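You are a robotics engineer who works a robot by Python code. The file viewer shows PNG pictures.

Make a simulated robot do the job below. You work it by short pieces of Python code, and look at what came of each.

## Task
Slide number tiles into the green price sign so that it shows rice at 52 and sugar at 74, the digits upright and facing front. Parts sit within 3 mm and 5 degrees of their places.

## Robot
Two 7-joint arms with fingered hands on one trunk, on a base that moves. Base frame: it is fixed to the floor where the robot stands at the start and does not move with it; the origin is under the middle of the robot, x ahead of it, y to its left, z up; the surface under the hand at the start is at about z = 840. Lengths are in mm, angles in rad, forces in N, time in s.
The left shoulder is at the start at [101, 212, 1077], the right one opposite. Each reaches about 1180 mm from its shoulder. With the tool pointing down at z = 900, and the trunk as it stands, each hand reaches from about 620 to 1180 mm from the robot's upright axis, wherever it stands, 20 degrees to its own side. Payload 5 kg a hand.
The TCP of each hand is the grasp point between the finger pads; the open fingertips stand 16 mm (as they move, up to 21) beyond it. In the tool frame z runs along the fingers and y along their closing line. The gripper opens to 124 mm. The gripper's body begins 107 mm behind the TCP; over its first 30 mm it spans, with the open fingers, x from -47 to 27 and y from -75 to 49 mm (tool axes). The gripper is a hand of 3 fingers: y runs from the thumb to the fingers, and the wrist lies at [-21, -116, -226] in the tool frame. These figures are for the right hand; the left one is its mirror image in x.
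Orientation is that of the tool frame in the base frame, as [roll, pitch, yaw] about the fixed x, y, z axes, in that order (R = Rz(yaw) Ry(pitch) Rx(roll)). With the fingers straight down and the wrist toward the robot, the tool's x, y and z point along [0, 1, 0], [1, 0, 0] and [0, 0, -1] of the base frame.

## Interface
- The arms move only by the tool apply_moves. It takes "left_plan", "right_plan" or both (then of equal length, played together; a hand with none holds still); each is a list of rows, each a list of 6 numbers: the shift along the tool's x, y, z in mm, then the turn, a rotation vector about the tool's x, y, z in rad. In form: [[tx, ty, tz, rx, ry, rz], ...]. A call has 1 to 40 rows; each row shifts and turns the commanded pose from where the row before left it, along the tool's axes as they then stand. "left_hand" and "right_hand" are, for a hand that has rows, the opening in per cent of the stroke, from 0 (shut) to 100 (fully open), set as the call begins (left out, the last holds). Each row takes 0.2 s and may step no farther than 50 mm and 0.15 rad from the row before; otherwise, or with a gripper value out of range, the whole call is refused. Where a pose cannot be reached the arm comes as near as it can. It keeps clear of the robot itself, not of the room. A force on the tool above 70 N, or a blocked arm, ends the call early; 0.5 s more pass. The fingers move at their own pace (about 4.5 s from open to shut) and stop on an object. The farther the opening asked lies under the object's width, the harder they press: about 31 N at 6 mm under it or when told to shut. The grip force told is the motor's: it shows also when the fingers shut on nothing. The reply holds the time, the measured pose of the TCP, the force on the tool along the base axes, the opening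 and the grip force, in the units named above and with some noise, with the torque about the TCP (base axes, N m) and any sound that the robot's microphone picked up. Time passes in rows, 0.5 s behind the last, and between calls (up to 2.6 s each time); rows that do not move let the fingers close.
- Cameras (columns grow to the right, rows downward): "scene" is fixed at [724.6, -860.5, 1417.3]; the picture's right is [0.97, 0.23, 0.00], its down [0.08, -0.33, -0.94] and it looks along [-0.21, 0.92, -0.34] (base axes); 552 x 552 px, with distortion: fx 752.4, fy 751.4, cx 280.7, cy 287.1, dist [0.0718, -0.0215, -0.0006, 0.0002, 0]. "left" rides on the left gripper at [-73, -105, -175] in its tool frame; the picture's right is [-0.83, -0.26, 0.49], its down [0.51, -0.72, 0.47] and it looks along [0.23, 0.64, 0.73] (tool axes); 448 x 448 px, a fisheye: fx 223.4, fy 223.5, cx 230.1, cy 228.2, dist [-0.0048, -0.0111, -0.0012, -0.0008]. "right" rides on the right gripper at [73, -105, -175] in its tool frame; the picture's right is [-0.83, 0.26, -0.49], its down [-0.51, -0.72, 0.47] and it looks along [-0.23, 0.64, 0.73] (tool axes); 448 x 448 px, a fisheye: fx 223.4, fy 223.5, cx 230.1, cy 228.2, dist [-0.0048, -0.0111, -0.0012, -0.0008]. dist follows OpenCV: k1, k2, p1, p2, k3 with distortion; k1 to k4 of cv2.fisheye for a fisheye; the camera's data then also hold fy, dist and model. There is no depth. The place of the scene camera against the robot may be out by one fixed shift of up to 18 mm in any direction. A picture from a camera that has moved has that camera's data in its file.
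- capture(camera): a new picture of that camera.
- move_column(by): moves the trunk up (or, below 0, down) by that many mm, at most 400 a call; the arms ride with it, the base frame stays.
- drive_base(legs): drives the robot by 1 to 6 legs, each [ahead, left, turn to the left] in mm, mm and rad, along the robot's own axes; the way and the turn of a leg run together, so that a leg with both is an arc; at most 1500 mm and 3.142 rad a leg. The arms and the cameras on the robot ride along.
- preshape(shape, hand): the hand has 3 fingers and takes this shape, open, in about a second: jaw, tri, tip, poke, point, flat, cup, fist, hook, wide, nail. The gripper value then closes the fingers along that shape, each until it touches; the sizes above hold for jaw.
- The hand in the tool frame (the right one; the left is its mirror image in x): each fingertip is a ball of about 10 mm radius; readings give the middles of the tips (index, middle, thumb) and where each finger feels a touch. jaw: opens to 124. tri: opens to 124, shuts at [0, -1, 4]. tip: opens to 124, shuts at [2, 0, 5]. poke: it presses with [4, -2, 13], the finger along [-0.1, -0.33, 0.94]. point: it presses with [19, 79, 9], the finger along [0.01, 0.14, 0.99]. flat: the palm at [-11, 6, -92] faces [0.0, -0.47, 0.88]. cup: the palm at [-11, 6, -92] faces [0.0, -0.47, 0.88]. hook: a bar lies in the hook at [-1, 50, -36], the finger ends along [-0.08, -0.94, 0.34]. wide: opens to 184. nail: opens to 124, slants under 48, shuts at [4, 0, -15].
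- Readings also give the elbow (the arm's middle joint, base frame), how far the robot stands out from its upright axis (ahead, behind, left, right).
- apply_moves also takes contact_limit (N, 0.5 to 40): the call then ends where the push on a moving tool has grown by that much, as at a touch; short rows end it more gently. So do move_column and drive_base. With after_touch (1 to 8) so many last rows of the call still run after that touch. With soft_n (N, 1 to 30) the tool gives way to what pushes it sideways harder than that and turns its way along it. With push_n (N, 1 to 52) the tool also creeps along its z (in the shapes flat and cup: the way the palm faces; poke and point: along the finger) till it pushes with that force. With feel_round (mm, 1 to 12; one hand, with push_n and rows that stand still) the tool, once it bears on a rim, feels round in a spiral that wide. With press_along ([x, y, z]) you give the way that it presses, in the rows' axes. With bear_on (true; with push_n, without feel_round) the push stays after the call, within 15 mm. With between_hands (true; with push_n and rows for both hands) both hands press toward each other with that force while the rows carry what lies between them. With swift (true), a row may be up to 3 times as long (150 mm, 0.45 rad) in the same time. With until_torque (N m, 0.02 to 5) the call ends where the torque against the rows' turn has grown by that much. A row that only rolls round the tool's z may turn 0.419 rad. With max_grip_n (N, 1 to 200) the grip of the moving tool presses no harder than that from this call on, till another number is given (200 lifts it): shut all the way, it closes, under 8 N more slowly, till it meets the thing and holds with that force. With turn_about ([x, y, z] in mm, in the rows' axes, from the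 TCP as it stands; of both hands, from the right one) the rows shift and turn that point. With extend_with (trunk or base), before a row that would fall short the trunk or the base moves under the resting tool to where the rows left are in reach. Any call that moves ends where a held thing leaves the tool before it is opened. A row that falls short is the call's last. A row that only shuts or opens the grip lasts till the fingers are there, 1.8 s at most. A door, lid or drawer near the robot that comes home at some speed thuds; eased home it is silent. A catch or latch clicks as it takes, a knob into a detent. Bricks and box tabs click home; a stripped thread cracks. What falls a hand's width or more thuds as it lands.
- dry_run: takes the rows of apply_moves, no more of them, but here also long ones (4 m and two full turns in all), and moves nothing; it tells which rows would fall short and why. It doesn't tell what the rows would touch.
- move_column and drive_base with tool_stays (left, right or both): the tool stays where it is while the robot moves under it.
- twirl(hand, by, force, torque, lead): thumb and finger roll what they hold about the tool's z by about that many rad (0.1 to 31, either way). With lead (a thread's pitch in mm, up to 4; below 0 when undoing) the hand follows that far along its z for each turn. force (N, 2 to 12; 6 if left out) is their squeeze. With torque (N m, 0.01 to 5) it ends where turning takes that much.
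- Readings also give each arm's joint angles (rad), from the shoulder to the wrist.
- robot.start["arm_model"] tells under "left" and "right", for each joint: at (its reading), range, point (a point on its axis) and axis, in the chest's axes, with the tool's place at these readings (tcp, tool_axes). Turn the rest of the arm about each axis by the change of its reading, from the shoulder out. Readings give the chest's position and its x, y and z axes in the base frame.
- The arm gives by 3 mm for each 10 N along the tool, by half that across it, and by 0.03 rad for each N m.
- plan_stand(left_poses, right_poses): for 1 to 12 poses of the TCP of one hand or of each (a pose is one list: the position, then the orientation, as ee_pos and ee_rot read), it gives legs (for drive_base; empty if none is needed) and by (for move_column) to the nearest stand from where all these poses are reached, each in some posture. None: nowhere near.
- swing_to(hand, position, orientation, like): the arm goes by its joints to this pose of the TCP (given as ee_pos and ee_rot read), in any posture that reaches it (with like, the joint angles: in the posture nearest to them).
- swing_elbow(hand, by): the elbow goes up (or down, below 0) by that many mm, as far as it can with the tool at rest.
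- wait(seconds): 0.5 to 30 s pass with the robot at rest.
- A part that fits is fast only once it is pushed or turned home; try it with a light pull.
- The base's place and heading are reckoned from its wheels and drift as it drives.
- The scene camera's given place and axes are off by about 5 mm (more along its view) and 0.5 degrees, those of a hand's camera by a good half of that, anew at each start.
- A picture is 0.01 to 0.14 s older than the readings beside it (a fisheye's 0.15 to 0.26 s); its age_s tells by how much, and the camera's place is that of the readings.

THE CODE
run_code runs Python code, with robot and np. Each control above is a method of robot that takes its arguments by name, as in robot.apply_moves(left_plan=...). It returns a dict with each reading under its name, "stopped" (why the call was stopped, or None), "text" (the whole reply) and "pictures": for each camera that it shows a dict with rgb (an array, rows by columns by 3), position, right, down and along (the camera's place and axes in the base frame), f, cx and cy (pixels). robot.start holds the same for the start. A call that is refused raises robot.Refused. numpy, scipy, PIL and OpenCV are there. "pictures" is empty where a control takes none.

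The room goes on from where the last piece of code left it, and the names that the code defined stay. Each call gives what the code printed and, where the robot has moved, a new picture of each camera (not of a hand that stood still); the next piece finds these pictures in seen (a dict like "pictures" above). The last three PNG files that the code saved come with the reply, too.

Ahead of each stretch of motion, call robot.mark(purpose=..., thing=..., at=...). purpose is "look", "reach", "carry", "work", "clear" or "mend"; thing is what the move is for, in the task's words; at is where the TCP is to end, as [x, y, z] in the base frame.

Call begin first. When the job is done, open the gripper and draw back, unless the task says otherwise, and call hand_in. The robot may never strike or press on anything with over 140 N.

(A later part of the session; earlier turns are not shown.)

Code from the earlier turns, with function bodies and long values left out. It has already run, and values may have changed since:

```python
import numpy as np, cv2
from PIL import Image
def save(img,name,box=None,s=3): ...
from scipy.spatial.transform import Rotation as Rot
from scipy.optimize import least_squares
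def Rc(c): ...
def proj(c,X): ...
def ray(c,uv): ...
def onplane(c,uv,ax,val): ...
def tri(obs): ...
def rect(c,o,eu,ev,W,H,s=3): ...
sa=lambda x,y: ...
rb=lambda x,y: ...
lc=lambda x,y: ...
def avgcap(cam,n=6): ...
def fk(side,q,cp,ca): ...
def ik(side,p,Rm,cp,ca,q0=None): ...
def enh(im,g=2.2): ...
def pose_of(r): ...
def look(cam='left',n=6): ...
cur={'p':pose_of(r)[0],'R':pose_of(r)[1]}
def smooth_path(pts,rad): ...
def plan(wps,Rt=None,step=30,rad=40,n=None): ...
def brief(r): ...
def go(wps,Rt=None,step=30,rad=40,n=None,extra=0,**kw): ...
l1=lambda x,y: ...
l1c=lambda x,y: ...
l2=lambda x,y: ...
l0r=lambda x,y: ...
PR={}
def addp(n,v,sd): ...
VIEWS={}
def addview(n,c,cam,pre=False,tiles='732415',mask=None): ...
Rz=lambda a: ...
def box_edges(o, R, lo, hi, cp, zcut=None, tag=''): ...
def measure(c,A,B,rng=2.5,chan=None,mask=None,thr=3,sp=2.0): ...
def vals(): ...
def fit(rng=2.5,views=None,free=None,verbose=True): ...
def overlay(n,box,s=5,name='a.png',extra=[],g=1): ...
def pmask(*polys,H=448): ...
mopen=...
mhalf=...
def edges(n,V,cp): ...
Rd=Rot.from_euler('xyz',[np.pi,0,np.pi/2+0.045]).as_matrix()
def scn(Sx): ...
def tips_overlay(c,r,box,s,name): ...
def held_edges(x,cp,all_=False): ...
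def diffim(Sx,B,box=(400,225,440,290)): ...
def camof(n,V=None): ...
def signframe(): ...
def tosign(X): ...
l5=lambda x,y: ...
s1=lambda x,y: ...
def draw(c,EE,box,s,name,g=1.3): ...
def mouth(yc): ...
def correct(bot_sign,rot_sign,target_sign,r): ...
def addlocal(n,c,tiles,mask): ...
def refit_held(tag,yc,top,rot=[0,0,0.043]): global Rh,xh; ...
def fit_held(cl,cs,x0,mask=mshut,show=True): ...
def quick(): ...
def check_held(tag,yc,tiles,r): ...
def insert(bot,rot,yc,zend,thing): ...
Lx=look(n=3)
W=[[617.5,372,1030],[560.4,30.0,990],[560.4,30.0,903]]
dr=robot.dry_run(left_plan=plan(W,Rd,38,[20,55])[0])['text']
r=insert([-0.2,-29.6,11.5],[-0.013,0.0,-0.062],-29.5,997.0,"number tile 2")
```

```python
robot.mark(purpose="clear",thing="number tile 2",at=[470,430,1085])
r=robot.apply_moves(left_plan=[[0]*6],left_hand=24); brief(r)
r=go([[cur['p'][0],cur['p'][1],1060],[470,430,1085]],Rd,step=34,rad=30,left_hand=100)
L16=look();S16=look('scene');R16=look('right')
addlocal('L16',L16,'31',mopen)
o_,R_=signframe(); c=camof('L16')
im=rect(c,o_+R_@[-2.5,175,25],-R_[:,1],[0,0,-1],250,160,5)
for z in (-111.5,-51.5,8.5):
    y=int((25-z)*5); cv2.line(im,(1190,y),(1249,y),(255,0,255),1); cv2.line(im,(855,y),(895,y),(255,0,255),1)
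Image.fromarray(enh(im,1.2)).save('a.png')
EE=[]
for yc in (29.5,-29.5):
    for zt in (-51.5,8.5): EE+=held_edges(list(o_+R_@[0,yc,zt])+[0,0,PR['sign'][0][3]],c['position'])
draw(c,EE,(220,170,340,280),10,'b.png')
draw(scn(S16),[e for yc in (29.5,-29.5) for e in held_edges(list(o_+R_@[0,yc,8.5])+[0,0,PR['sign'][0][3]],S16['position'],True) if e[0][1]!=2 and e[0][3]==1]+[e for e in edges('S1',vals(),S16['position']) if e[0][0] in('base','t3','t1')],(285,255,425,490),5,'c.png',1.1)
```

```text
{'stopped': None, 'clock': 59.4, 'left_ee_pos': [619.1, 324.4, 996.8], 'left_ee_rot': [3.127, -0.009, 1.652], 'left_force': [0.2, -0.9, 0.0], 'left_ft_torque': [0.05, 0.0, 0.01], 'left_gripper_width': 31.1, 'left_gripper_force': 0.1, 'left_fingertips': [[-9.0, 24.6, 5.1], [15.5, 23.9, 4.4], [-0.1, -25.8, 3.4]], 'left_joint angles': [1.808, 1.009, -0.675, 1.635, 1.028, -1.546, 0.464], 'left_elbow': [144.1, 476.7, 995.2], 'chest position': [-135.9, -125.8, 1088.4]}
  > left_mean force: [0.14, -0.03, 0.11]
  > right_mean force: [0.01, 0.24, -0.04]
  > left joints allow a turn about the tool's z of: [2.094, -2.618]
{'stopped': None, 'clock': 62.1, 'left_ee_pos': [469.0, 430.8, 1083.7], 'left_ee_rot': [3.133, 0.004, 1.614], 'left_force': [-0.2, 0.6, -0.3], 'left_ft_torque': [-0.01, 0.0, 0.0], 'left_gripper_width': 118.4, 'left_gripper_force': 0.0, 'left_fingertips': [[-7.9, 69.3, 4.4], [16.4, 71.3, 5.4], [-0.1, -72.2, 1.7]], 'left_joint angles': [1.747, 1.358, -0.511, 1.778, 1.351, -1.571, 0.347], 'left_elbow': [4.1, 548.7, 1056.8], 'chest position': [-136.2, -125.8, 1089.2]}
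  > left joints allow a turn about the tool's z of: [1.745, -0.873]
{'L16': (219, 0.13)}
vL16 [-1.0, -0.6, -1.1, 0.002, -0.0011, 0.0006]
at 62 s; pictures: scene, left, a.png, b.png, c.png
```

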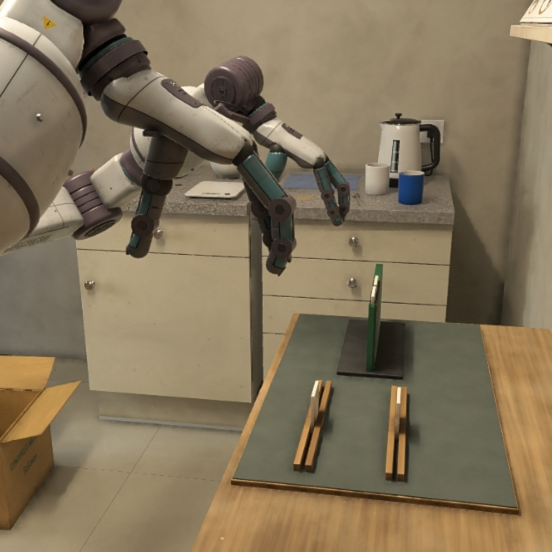

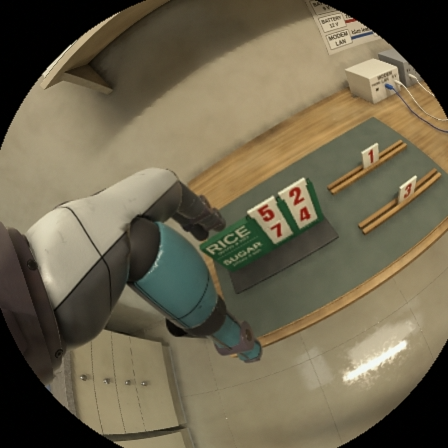

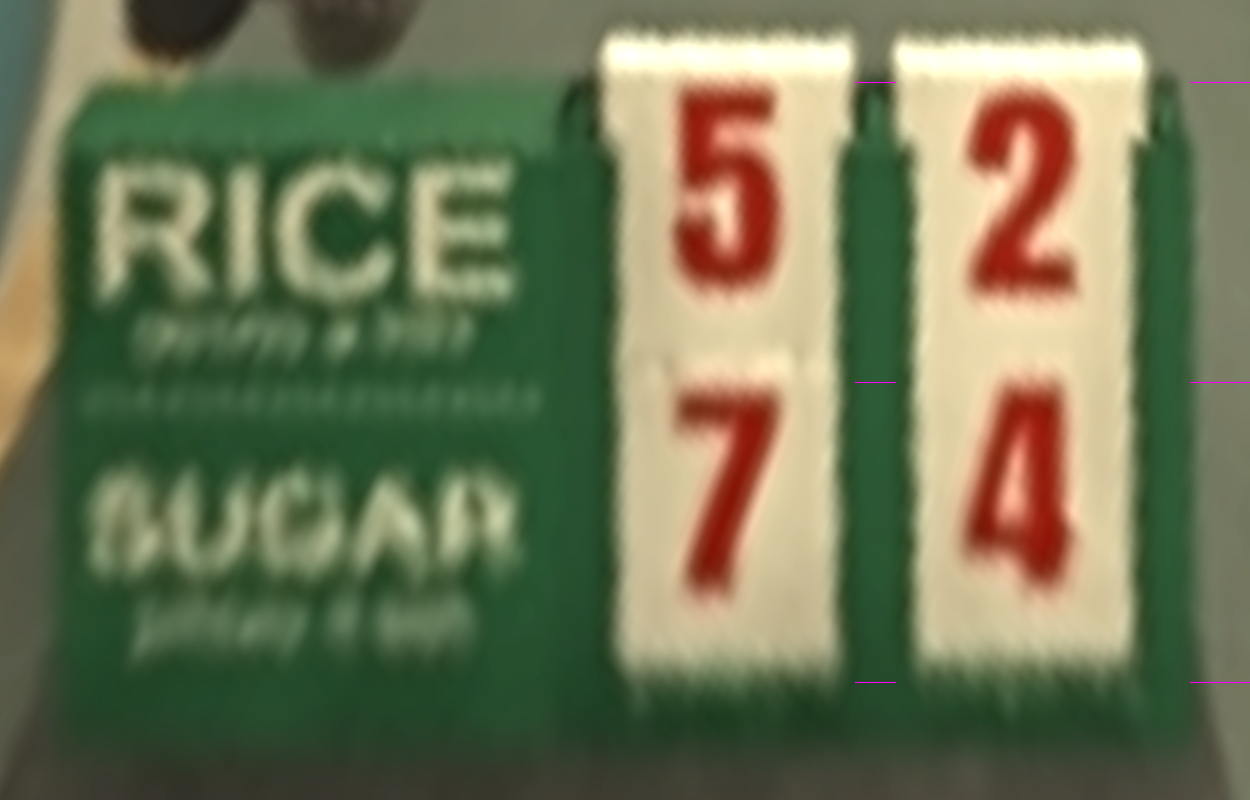

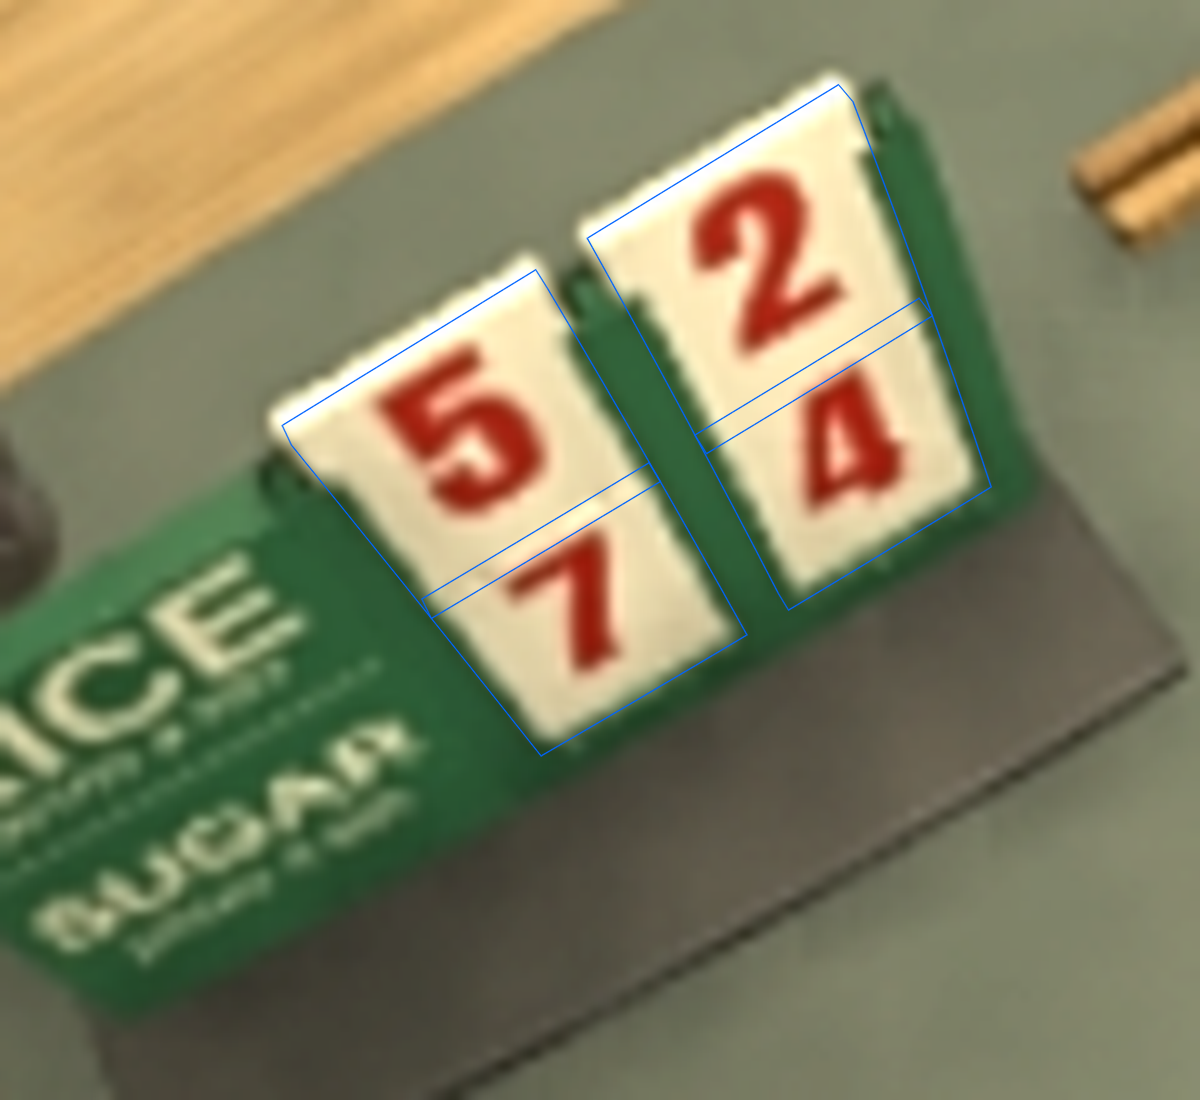

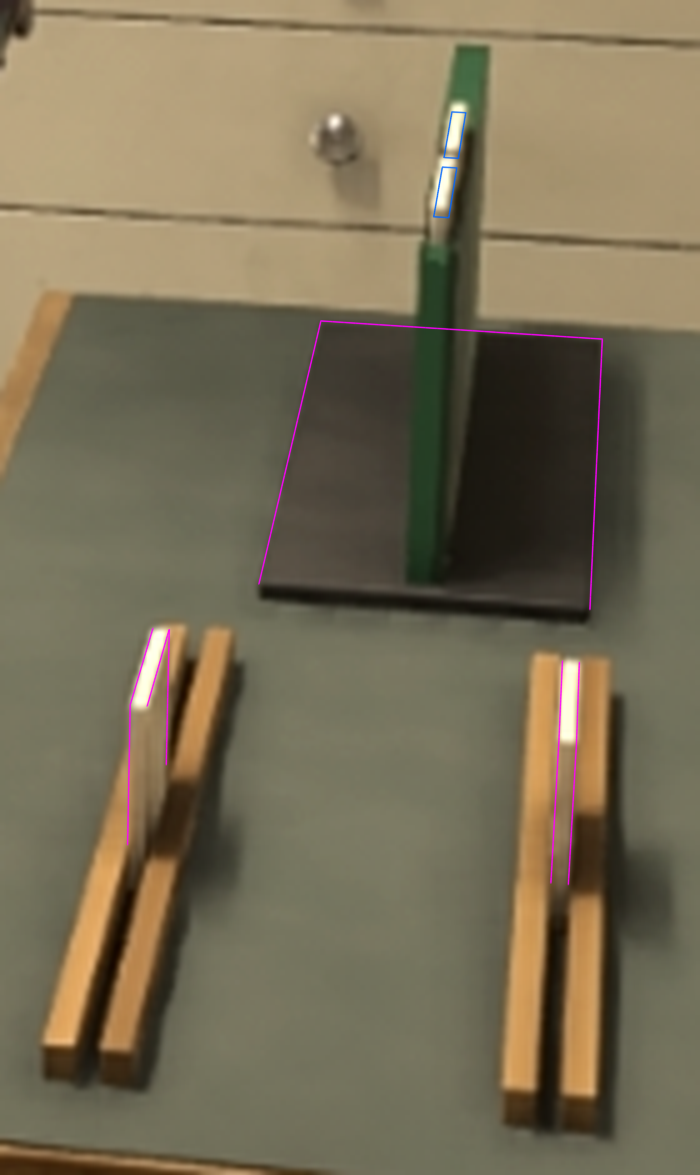

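```python
def line_fit(views,yc,x0,z0,rng=2.0):
    x=np.array([x0,z0],float)
    for it in range(2):
        M=[]
        for n in views:
            c=camof(n); A=o_+R_@[x[0],yc-8,x[1]]; B=o_+R_@[x[0],yc+14,x[1]]
            M+=[(n,c,s,u,nr) for s,u,nr in measure(c,A,B,rng if it==0 else 1.2,[0,1,0],VIEWS[n]['mask'],thr=2,sp=1)]
        f=lambda x:np.array([(proj(c,o_+R_@[x[0],yc-8+22*s,x[1]])-u)@nr for n,c,s,u,nr in M])
        x=least_squares(f,x,loss='soft_l1',f_scale=.3).x
    e=f(x); return x,{n:round(float(np.mean([v for v,m in zip(e,M) if m[0]==n] or [np.nan])),2) for n in views}
for yc in (29.5,-29.5):
    print('floor back edge',line_fit(['L0','L1','L2','L5','L6'],yc,3.5,-111))
    print('tile foot front edge',line_fit(['L13','L15','L16'],yc,-2.5,-110))
im=np.hstack([rect(camof(n),o_+R_@[-6,70,-80],-R_[:,1],[0,0,-1],140,55,4.5) for n in ('L1','L16')]); Image.fromarray(enh(im,1.8)).save('a.png')
```

```text
floor back edge (array([   2.1, -106.4]), {'L0': -0.0, 'L1': 0.08, 'L2': nan, 'L5': -0.09, 'L6': -0.0})
tile foot front edge (array([  -2.8, -109.1]), {'L13': 0.0, 'L15': -0.01, 'L16': -0.0})
floor back edge (array([   2.5, -107.5]), {'L0': -0.67, 'L1': -0.03, 'L2': -0.03, 'L5': 0.04, 'L6': 0.04})
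tile foot front edge (array([  -2.5, -107.5]), {'L13': -0.04, 'L15': 0.05, 'L16': 0.0})
at 62 s; pictures: a.png
```

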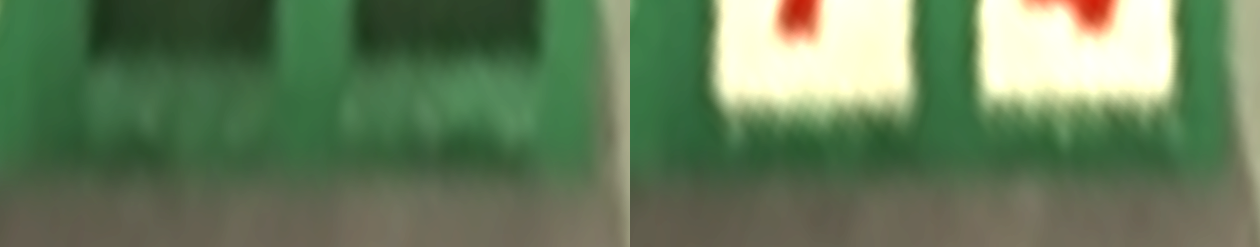

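Request:
hand_in()

```text
Handed in.
```

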